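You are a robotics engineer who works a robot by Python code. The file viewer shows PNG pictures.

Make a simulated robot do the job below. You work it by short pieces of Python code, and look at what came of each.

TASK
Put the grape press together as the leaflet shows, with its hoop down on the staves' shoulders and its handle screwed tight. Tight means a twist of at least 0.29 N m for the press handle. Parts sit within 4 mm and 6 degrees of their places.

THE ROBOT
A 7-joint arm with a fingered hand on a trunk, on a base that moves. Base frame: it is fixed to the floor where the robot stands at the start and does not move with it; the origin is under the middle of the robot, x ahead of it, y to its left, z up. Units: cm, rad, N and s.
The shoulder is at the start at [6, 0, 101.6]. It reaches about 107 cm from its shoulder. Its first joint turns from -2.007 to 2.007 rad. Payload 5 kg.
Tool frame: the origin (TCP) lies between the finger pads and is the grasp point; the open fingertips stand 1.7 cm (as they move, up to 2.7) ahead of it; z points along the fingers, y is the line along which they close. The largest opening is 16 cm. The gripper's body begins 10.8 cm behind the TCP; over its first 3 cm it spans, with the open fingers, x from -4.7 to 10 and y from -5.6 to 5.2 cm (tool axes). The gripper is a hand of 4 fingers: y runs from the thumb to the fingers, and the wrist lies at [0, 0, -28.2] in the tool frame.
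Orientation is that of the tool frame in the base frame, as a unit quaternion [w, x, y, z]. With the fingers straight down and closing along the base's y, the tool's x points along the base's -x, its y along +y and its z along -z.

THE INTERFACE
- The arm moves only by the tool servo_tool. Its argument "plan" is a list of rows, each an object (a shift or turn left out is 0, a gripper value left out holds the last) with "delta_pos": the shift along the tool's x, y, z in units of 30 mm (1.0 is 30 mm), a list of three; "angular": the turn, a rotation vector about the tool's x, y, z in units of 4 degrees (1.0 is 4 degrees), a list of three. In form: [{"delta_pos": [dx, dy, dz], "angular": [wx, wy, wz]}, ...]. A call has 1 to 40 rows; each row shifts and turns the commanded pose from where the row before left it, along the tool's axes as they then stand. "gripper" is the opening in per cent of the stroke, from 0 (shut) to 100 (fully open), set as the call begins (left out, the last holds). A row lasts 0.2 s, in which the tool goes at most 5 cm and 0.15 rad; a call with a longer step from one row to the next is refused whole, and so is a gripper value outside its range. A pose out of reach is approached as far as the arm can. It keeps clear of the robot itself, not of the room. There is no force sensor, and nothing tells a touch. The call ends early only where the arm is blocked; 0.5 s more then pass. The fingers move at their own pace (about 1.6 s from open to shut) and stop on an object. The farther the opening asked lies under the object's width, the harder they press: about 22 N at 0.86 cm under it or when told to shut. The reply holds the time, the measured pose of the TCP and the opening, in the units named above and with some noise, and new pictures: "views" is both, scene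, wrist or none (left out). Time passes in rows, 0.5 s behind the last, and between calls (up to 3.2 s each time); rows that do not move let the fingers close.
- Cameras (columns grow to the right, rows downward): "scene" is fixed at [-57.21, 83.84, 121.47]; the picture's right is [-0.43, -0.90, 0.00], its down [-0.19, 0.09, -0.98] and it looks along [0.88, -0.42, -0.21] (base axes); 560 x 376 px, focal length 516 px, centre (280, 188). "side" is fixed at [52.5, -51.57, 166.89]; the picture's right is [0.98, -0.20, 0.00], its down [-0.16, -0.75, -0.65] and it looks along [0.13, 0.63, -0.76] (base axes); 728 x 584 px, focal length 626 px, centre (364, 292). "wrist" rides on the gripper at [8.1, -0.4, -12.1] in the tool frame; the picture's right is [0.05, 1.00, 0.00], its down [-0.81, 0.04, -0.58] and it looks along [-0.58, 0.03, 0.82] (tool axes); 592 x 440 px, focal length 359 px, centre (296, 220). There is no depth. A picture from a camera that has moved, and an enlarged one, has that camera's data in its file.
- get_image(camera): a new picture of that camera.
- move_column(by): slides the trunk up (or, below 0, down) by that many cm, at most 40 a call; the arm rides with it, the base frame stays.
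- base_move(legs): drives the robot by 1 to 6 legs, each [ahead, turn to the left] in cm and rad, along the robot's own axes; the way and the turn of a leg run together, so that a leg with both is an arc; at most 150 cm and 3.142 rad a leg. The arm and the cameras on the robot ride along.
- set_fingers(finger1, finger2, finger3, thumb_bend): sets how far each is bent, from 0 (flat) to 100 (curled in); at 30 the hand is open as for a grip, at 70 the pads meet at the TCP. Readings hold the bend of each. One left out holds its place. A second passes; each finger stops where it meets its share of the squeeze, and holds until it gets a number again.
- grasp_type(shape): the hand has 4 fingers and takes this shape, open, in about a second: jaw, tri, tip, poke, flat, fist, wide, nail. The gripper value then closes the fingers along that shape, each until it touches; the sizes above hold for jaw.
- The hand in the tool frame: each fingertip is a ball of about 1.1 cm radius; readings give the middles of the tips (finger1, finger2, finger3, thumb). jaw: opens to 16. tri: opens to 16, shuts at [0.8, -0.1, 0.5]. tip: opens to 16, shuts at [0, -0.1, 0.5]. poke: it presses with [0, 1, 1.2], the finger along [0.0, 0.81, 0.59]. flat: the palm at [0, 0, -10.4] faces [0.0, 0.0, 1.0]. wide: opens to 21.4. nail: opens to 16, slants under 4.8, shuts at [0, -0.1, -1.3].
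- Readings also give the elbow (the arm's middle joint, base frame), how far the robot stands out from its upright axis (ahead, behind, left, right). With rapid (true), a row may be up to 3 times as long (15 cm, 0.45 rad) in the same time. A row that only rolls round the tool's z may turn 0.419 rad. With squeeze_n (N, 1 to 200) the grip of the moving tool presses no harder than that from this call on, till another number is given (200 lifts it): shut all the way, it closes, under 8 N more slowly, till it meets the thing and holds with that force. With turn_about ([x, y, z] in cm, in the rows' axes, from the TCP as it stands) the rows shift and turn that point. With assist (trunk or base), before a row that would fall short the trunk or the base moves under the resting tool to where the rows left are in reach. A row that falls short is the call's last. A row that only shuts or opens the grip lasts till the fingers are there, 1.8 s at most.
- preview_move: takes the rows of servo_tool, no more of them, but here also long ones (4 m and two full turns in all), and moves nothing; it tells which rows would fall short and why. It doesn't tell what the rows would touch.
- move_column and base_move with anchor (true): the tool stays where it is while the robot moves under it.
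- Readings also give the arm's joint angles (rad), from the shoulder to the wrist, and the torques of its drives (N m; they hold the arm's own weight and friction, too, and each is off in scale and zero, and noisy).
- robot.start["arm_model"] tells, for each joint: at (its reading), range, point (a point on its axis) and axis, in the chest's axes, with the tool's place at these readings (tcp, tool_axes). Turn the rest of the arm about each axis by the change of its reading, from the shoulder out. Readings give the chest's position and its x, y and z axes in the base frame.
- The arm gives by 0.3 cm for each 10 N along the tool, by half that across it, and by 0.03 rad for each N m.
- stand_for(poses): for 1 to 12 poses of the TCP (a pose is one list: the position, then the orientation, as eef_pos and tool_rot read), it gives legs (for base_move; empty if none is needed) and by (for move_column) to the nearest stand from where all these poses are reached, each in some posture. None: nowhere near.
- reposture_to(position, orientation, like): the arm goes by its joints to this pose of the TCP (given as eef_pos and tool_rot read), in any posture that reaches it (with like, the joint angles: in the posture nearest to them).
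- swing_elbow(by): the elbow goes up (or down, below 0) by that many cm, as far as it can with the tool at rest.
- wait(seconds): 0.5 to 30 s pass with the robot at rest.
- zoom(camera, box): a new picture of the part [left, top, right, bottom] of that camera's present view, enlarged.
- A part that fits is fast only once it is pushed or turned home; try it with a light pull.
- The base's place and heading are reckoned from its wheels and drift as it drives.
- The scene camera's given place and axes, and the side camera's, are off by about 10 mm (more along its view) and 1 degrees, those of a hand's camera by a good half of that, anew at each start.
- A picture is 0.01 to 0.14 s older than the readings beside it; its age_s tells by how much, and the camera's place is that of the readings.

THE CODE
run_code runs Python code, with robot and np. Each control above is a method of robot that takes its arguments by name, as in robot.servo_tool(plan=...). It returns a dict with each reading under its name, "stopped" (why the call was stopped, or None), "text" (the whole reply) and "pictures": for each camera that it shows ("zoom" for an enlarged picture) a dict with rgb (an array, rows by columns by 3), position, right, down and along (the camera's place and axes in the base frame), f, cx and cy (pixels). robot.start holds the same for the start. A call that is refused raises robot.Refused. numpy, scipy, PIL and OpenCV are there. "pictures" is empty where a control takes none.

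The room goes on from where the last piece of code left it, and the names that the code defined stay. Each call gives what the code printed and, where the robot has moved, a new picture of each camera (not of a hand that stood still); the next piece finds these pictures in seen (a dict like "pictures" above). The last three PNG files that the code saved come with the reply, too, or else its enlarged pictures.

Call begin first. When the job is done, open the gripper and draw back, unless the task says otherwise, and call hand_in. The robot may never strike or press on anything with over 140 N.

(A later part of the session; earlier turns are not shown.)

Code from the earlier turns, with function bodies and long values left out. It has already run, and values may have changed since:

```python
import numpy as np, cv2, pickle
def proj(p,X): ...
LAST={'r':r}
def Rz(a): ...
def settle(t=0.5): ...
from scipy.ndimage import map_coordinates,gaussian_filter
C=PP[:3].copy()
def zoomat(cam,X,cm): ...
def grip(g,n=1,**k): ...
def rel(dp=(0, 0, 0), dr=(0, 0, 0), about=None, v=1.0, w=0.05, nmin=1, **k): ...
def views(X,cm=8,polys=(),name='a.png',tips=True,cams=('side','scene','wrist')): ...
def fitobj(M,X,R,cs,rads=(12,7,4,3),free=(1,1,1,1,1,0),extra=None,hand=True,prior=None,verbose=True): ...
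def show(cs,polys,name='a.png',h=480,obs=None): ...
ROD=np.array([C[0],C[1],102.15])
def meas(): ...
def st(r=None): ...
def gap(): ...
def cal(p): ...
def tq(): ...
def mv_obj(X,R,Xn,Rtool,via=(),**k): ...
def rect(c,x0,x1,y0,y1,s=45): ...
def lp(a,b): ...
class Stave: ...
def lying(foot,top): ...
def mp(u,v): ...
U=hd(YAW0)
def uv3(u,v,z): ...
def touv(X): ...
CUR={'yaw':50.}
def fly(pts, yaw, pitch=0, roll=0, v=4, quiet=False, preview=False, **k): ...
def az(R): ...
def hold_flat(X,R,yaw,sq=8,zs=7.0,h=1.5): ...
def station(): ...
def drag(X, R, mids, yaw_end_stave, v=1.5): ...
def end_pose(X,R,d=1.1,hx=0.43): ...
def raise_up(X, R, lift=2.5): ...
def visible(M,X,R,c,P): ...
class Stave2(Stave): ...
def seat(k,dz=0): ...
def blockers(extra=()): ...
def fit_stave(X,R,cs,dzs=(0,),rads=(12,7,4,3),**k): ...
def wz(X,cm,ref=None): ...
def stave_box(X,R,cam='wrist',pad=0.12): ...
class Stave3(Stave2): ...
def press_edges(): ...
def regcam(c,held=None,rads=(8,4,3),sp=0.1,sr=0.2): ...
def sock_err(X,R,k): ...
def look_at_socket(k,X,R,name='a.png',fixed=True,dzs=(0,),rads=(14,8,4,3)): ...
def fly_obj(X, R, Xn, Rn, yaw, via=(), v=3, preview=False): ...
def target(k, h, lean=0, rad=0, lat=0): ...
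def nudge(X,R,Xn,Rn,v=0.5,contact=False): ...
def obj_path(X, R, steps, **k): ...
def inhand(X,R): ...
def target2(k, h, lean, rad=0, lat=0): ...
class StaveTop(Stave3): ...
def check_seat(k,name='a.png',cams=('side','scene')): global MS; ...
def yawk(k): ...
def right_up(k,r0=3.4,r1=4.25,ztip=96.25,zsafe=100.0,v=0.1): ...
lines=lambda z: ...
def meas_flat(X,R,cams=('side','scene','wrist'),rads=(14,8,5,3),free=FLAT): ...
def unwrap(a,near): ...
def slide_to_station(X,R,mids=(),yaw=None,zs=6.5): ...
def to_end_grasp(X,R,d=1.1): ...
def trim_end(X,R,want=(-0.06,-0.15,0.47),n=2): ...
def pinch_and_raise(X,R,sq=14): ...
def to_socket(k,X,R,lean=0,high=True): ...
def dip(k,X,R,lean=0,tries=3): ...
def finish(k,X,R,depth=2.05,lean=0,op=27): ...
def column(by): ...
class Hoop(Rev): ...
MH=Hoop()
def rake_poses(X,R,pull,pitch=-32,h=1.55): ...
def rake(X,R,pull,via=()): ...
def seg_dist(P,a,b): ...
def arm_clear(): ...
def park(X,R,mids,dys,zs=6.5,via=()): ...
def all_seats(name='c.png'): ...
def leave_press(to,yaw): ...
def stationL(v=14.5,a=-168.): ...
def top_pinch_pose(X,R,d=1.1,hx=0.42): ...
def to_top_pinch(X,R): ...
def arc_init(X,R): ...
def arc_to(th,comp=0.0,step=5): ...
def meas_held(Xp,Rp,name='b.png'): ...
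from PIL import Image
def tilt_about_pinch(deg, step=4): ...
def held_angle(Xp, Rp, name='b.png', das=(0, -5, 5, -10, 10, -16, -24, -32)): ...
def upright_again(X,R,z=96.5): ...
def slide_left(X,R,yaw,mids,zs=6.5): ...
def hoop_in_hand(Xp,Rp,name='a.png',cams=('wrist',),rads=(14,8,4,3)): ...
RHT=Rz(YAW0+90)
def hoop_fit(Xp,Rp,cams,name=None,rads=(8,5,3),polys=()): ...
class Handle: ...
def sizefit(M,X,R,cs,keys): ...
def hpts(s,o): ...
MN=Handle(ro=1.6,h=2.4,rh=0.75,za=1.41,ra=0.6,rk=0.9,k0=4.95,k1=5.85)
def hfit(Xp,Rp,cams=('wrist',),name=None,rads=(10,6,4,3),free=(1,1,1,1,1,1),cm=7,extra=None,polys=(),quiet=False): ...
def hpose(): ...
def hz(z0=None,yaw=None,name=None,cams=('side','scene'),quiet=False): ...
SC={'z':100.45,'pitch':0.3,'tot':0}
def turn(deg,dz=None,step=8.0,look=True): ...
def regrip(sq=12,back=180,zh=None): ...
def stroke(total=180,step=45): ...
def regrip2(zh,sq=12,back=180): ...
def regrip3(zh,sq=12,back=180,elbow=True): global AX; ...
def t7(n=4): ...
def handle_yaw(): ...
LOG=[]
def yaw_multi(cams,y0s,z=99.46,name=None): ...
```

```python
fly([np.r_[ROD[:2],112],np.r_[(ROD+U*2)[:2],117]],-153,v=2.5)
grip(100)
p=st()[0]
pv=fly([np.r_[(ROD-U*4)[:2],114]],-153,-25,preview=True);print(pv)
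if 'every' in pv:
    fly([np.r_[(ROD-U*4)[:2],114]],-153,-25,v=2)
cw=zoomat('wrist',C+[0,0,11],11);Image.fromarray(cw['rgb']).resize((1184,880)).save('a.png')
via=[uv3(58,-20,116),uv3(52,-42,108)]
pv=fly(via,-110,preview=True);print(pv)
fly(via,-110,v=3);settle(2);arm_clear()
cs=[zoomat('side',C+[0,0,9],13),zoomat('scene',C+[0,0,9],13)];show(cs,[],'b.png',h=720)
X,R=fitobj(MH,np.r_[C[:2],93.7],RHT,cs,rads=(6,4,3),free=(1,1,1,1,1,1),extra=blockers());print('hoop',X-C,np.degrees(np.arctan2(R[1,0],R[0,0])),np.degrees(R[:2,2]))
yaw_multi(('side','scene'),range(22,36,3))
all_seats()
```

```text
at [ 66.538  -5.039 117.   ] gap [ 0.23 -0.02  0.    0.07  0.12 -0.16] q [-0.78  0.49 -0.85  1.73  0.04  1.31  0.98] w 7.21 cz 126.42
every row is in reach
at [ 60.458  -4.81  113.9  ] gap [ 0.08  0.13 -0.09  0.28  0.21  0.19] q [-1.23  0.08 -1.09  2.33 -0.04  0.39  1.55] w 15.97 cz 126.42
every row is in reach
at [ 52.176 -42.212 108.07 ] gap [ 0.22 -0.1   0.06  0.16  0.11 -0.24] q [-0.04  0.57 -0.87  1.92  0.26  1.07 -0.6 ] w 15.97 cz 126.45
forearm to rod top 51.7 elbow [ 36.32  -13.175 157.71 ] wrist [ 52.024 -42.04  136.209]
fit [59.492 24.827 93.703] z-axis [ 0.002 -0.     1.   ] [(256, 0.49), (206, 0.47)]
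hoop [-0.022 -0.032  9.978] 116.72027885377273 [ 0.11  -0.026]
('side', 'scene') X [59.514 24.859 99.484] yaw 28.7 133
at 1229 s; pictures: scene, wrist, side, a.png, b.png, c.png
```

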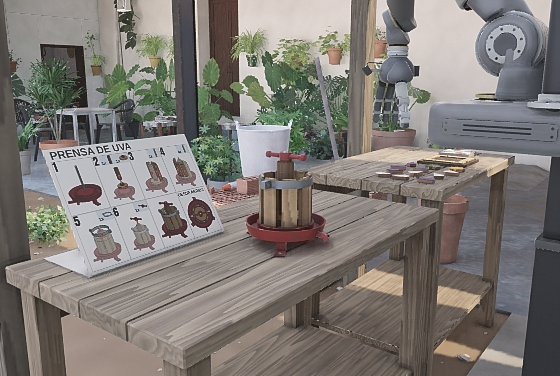

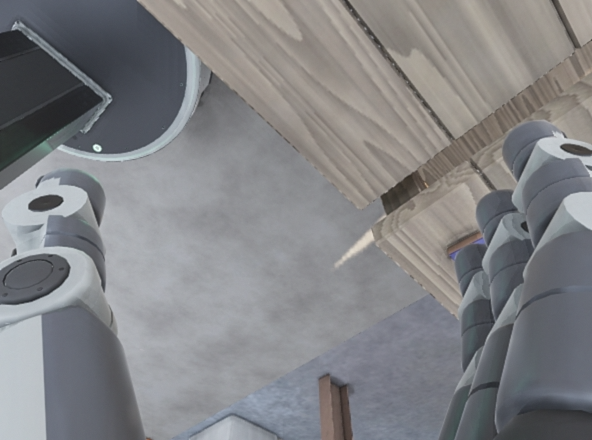

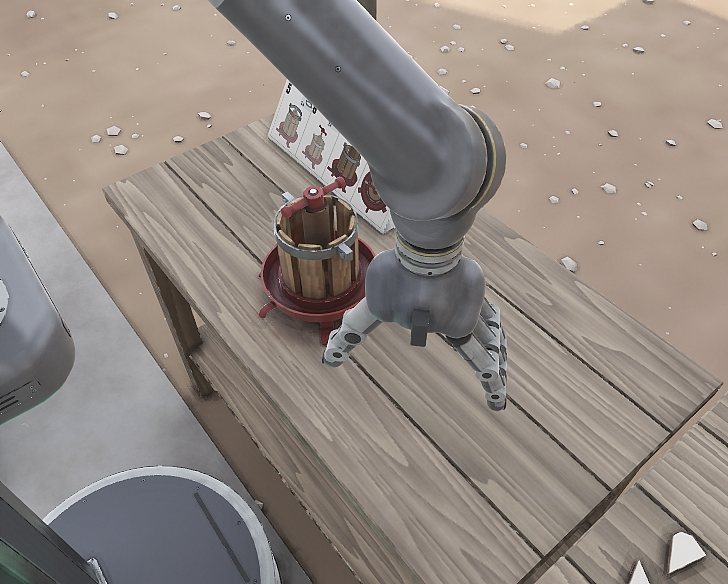

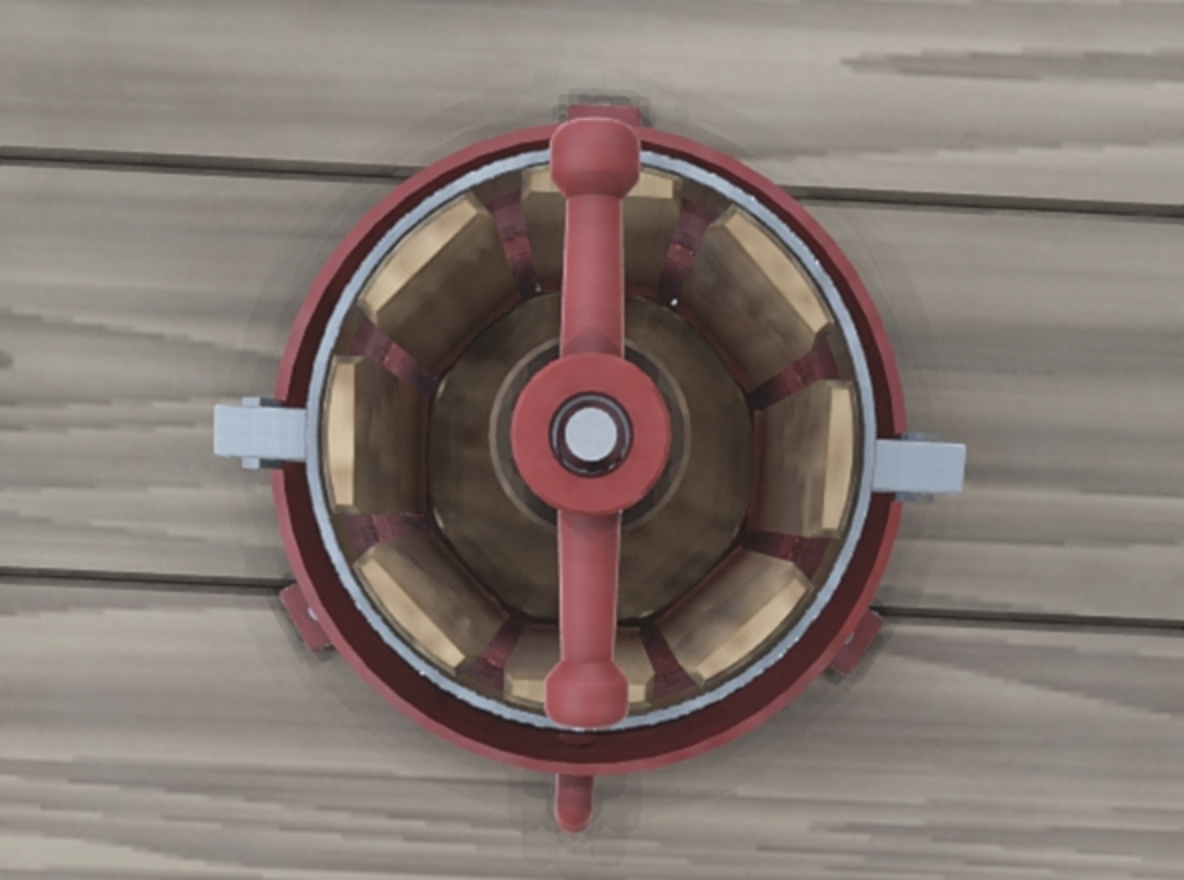

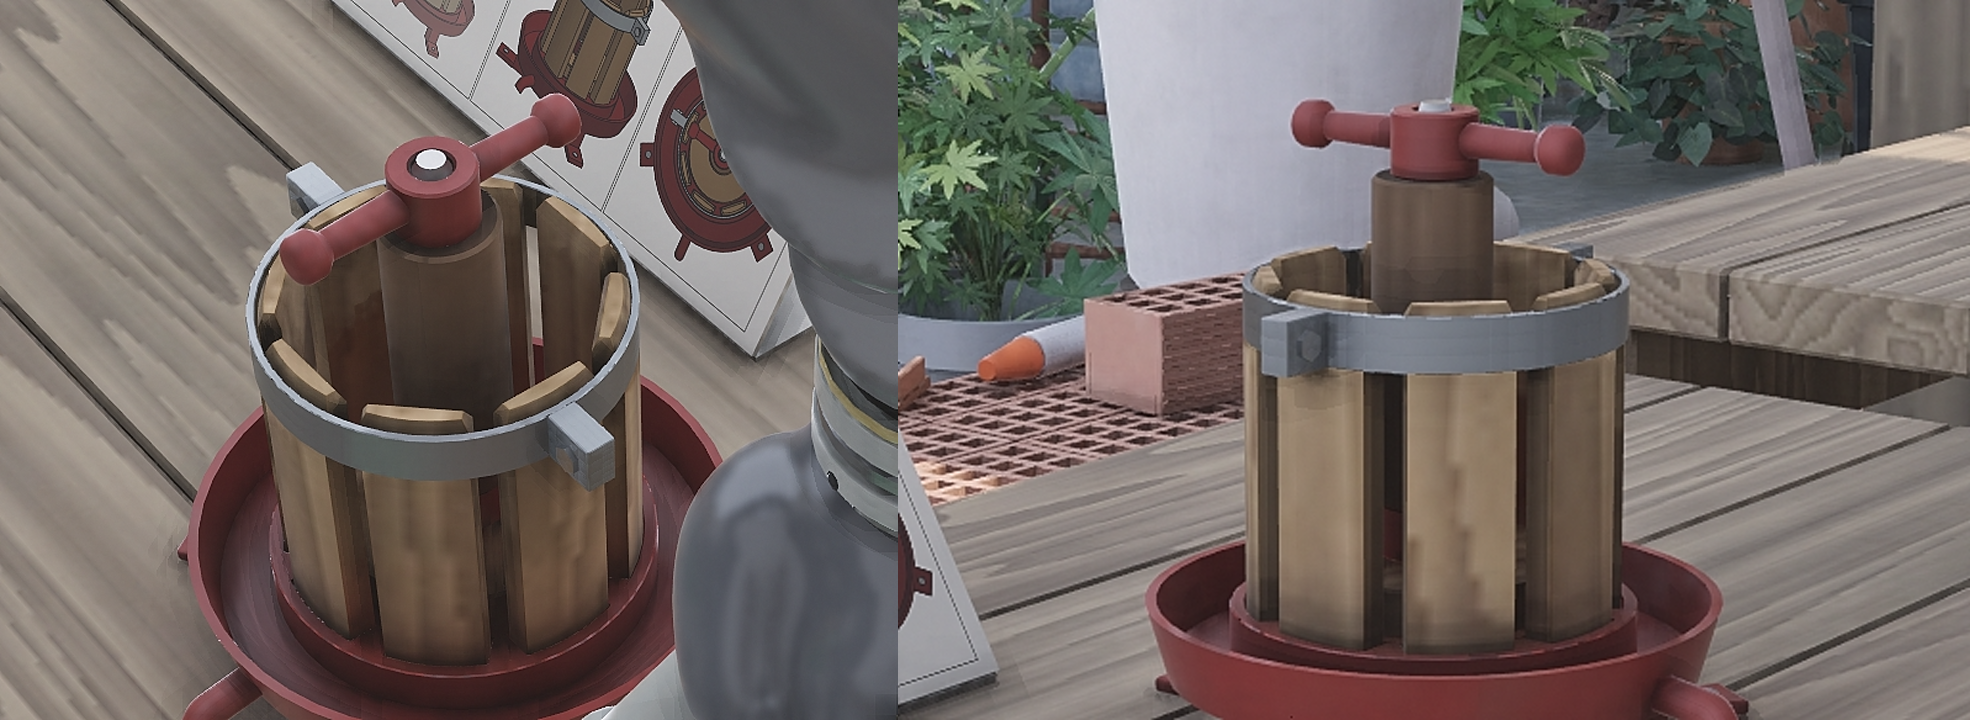

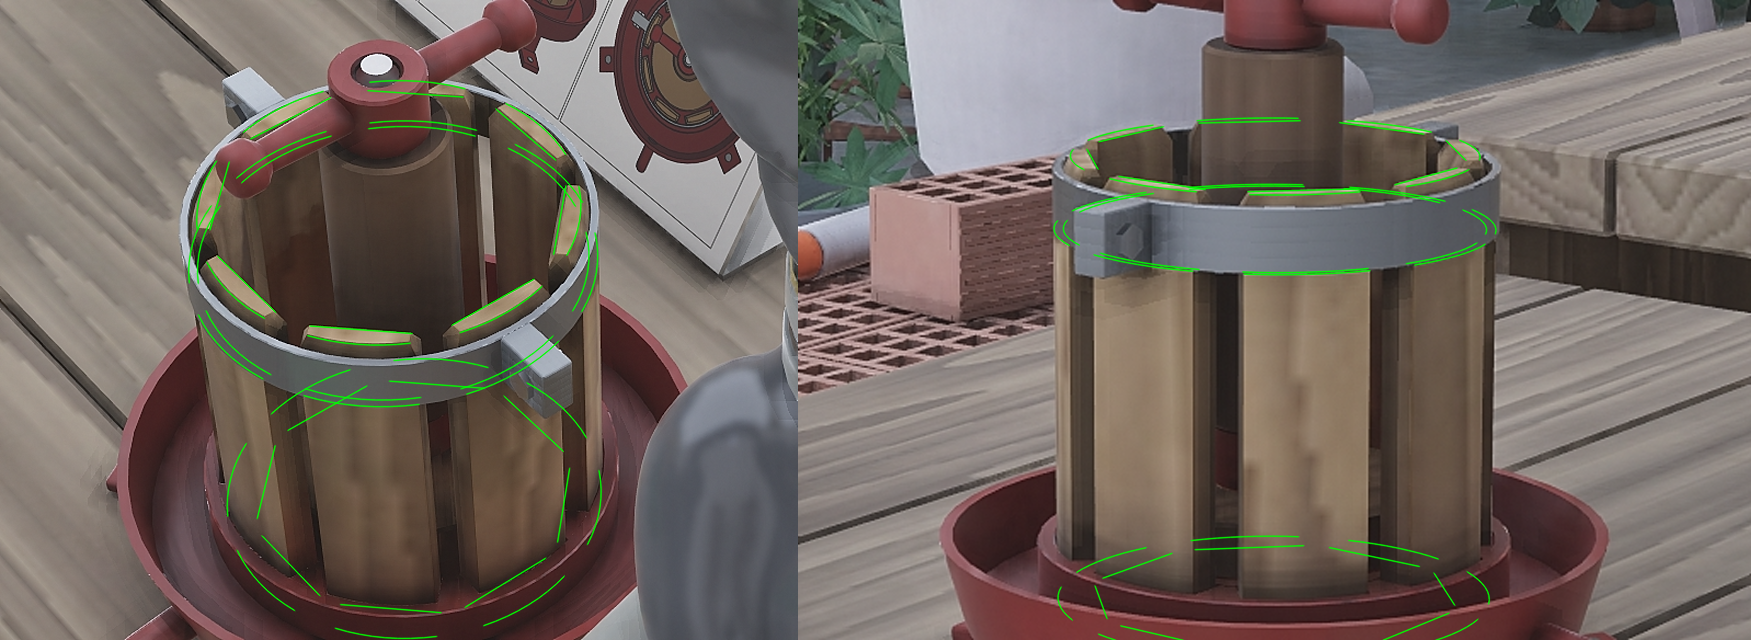

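```python
settle(5)
a=robot.start['pictures']['scene']['rgb'];b=robot.get_image(camera='scene')['pictures']['scene']['rgb']
d=np.clip(np.abs(gaussian_filter(a.astype(float),(1,1,0))-gaussian_filter(b.astype(float),(1,1,0)))*4,0,255).astype(np.uint8)
Image.fromarray(np.hstack([a,b,d])).save('a.png')
yaw_multi(('side','scene'),range(22,36,3));print(LAST['r']['width'],touv(np.array(LAST['r']['eef_pos'])))
```

```text
('side', 'scene') X [59.514 24.859 99.485] yaw 28.7 131
15.97 [ 52.189 -42.185 108.07 ]
at 1234 s; pictures: scene, wrist, side, a.png
```

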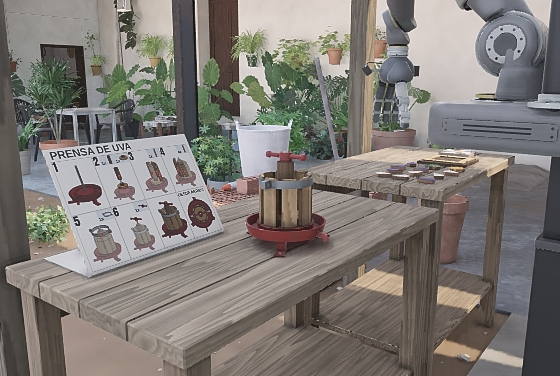

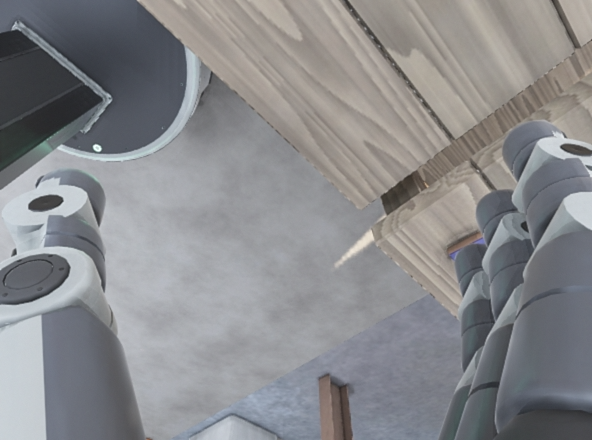

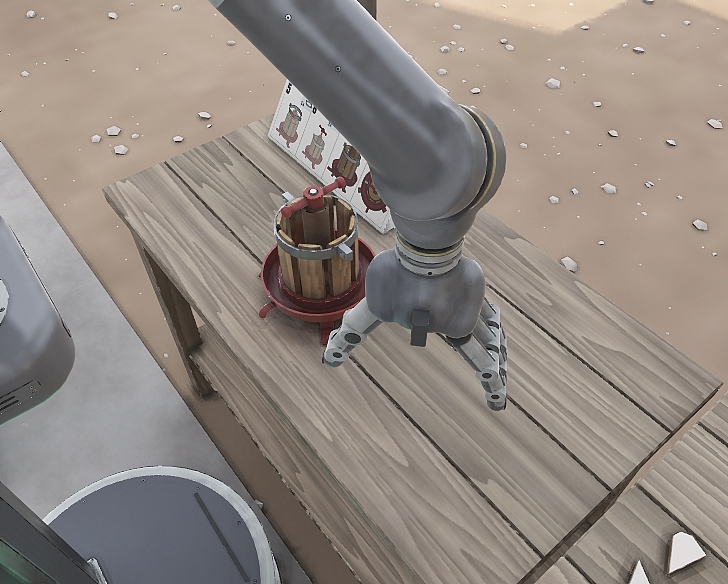

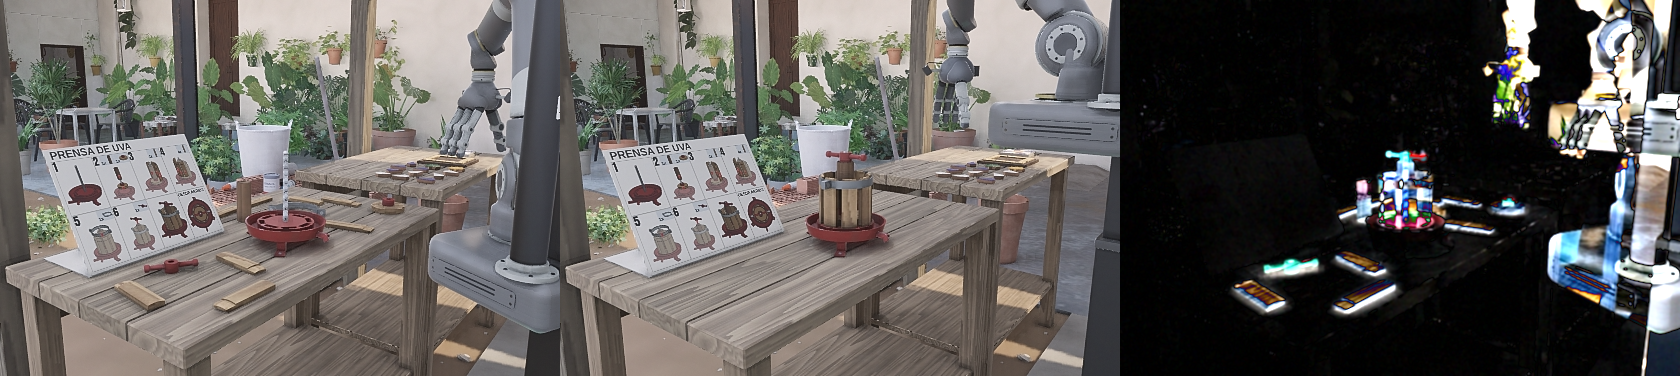

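Request:
hand_in()

```text
Handed in.
```

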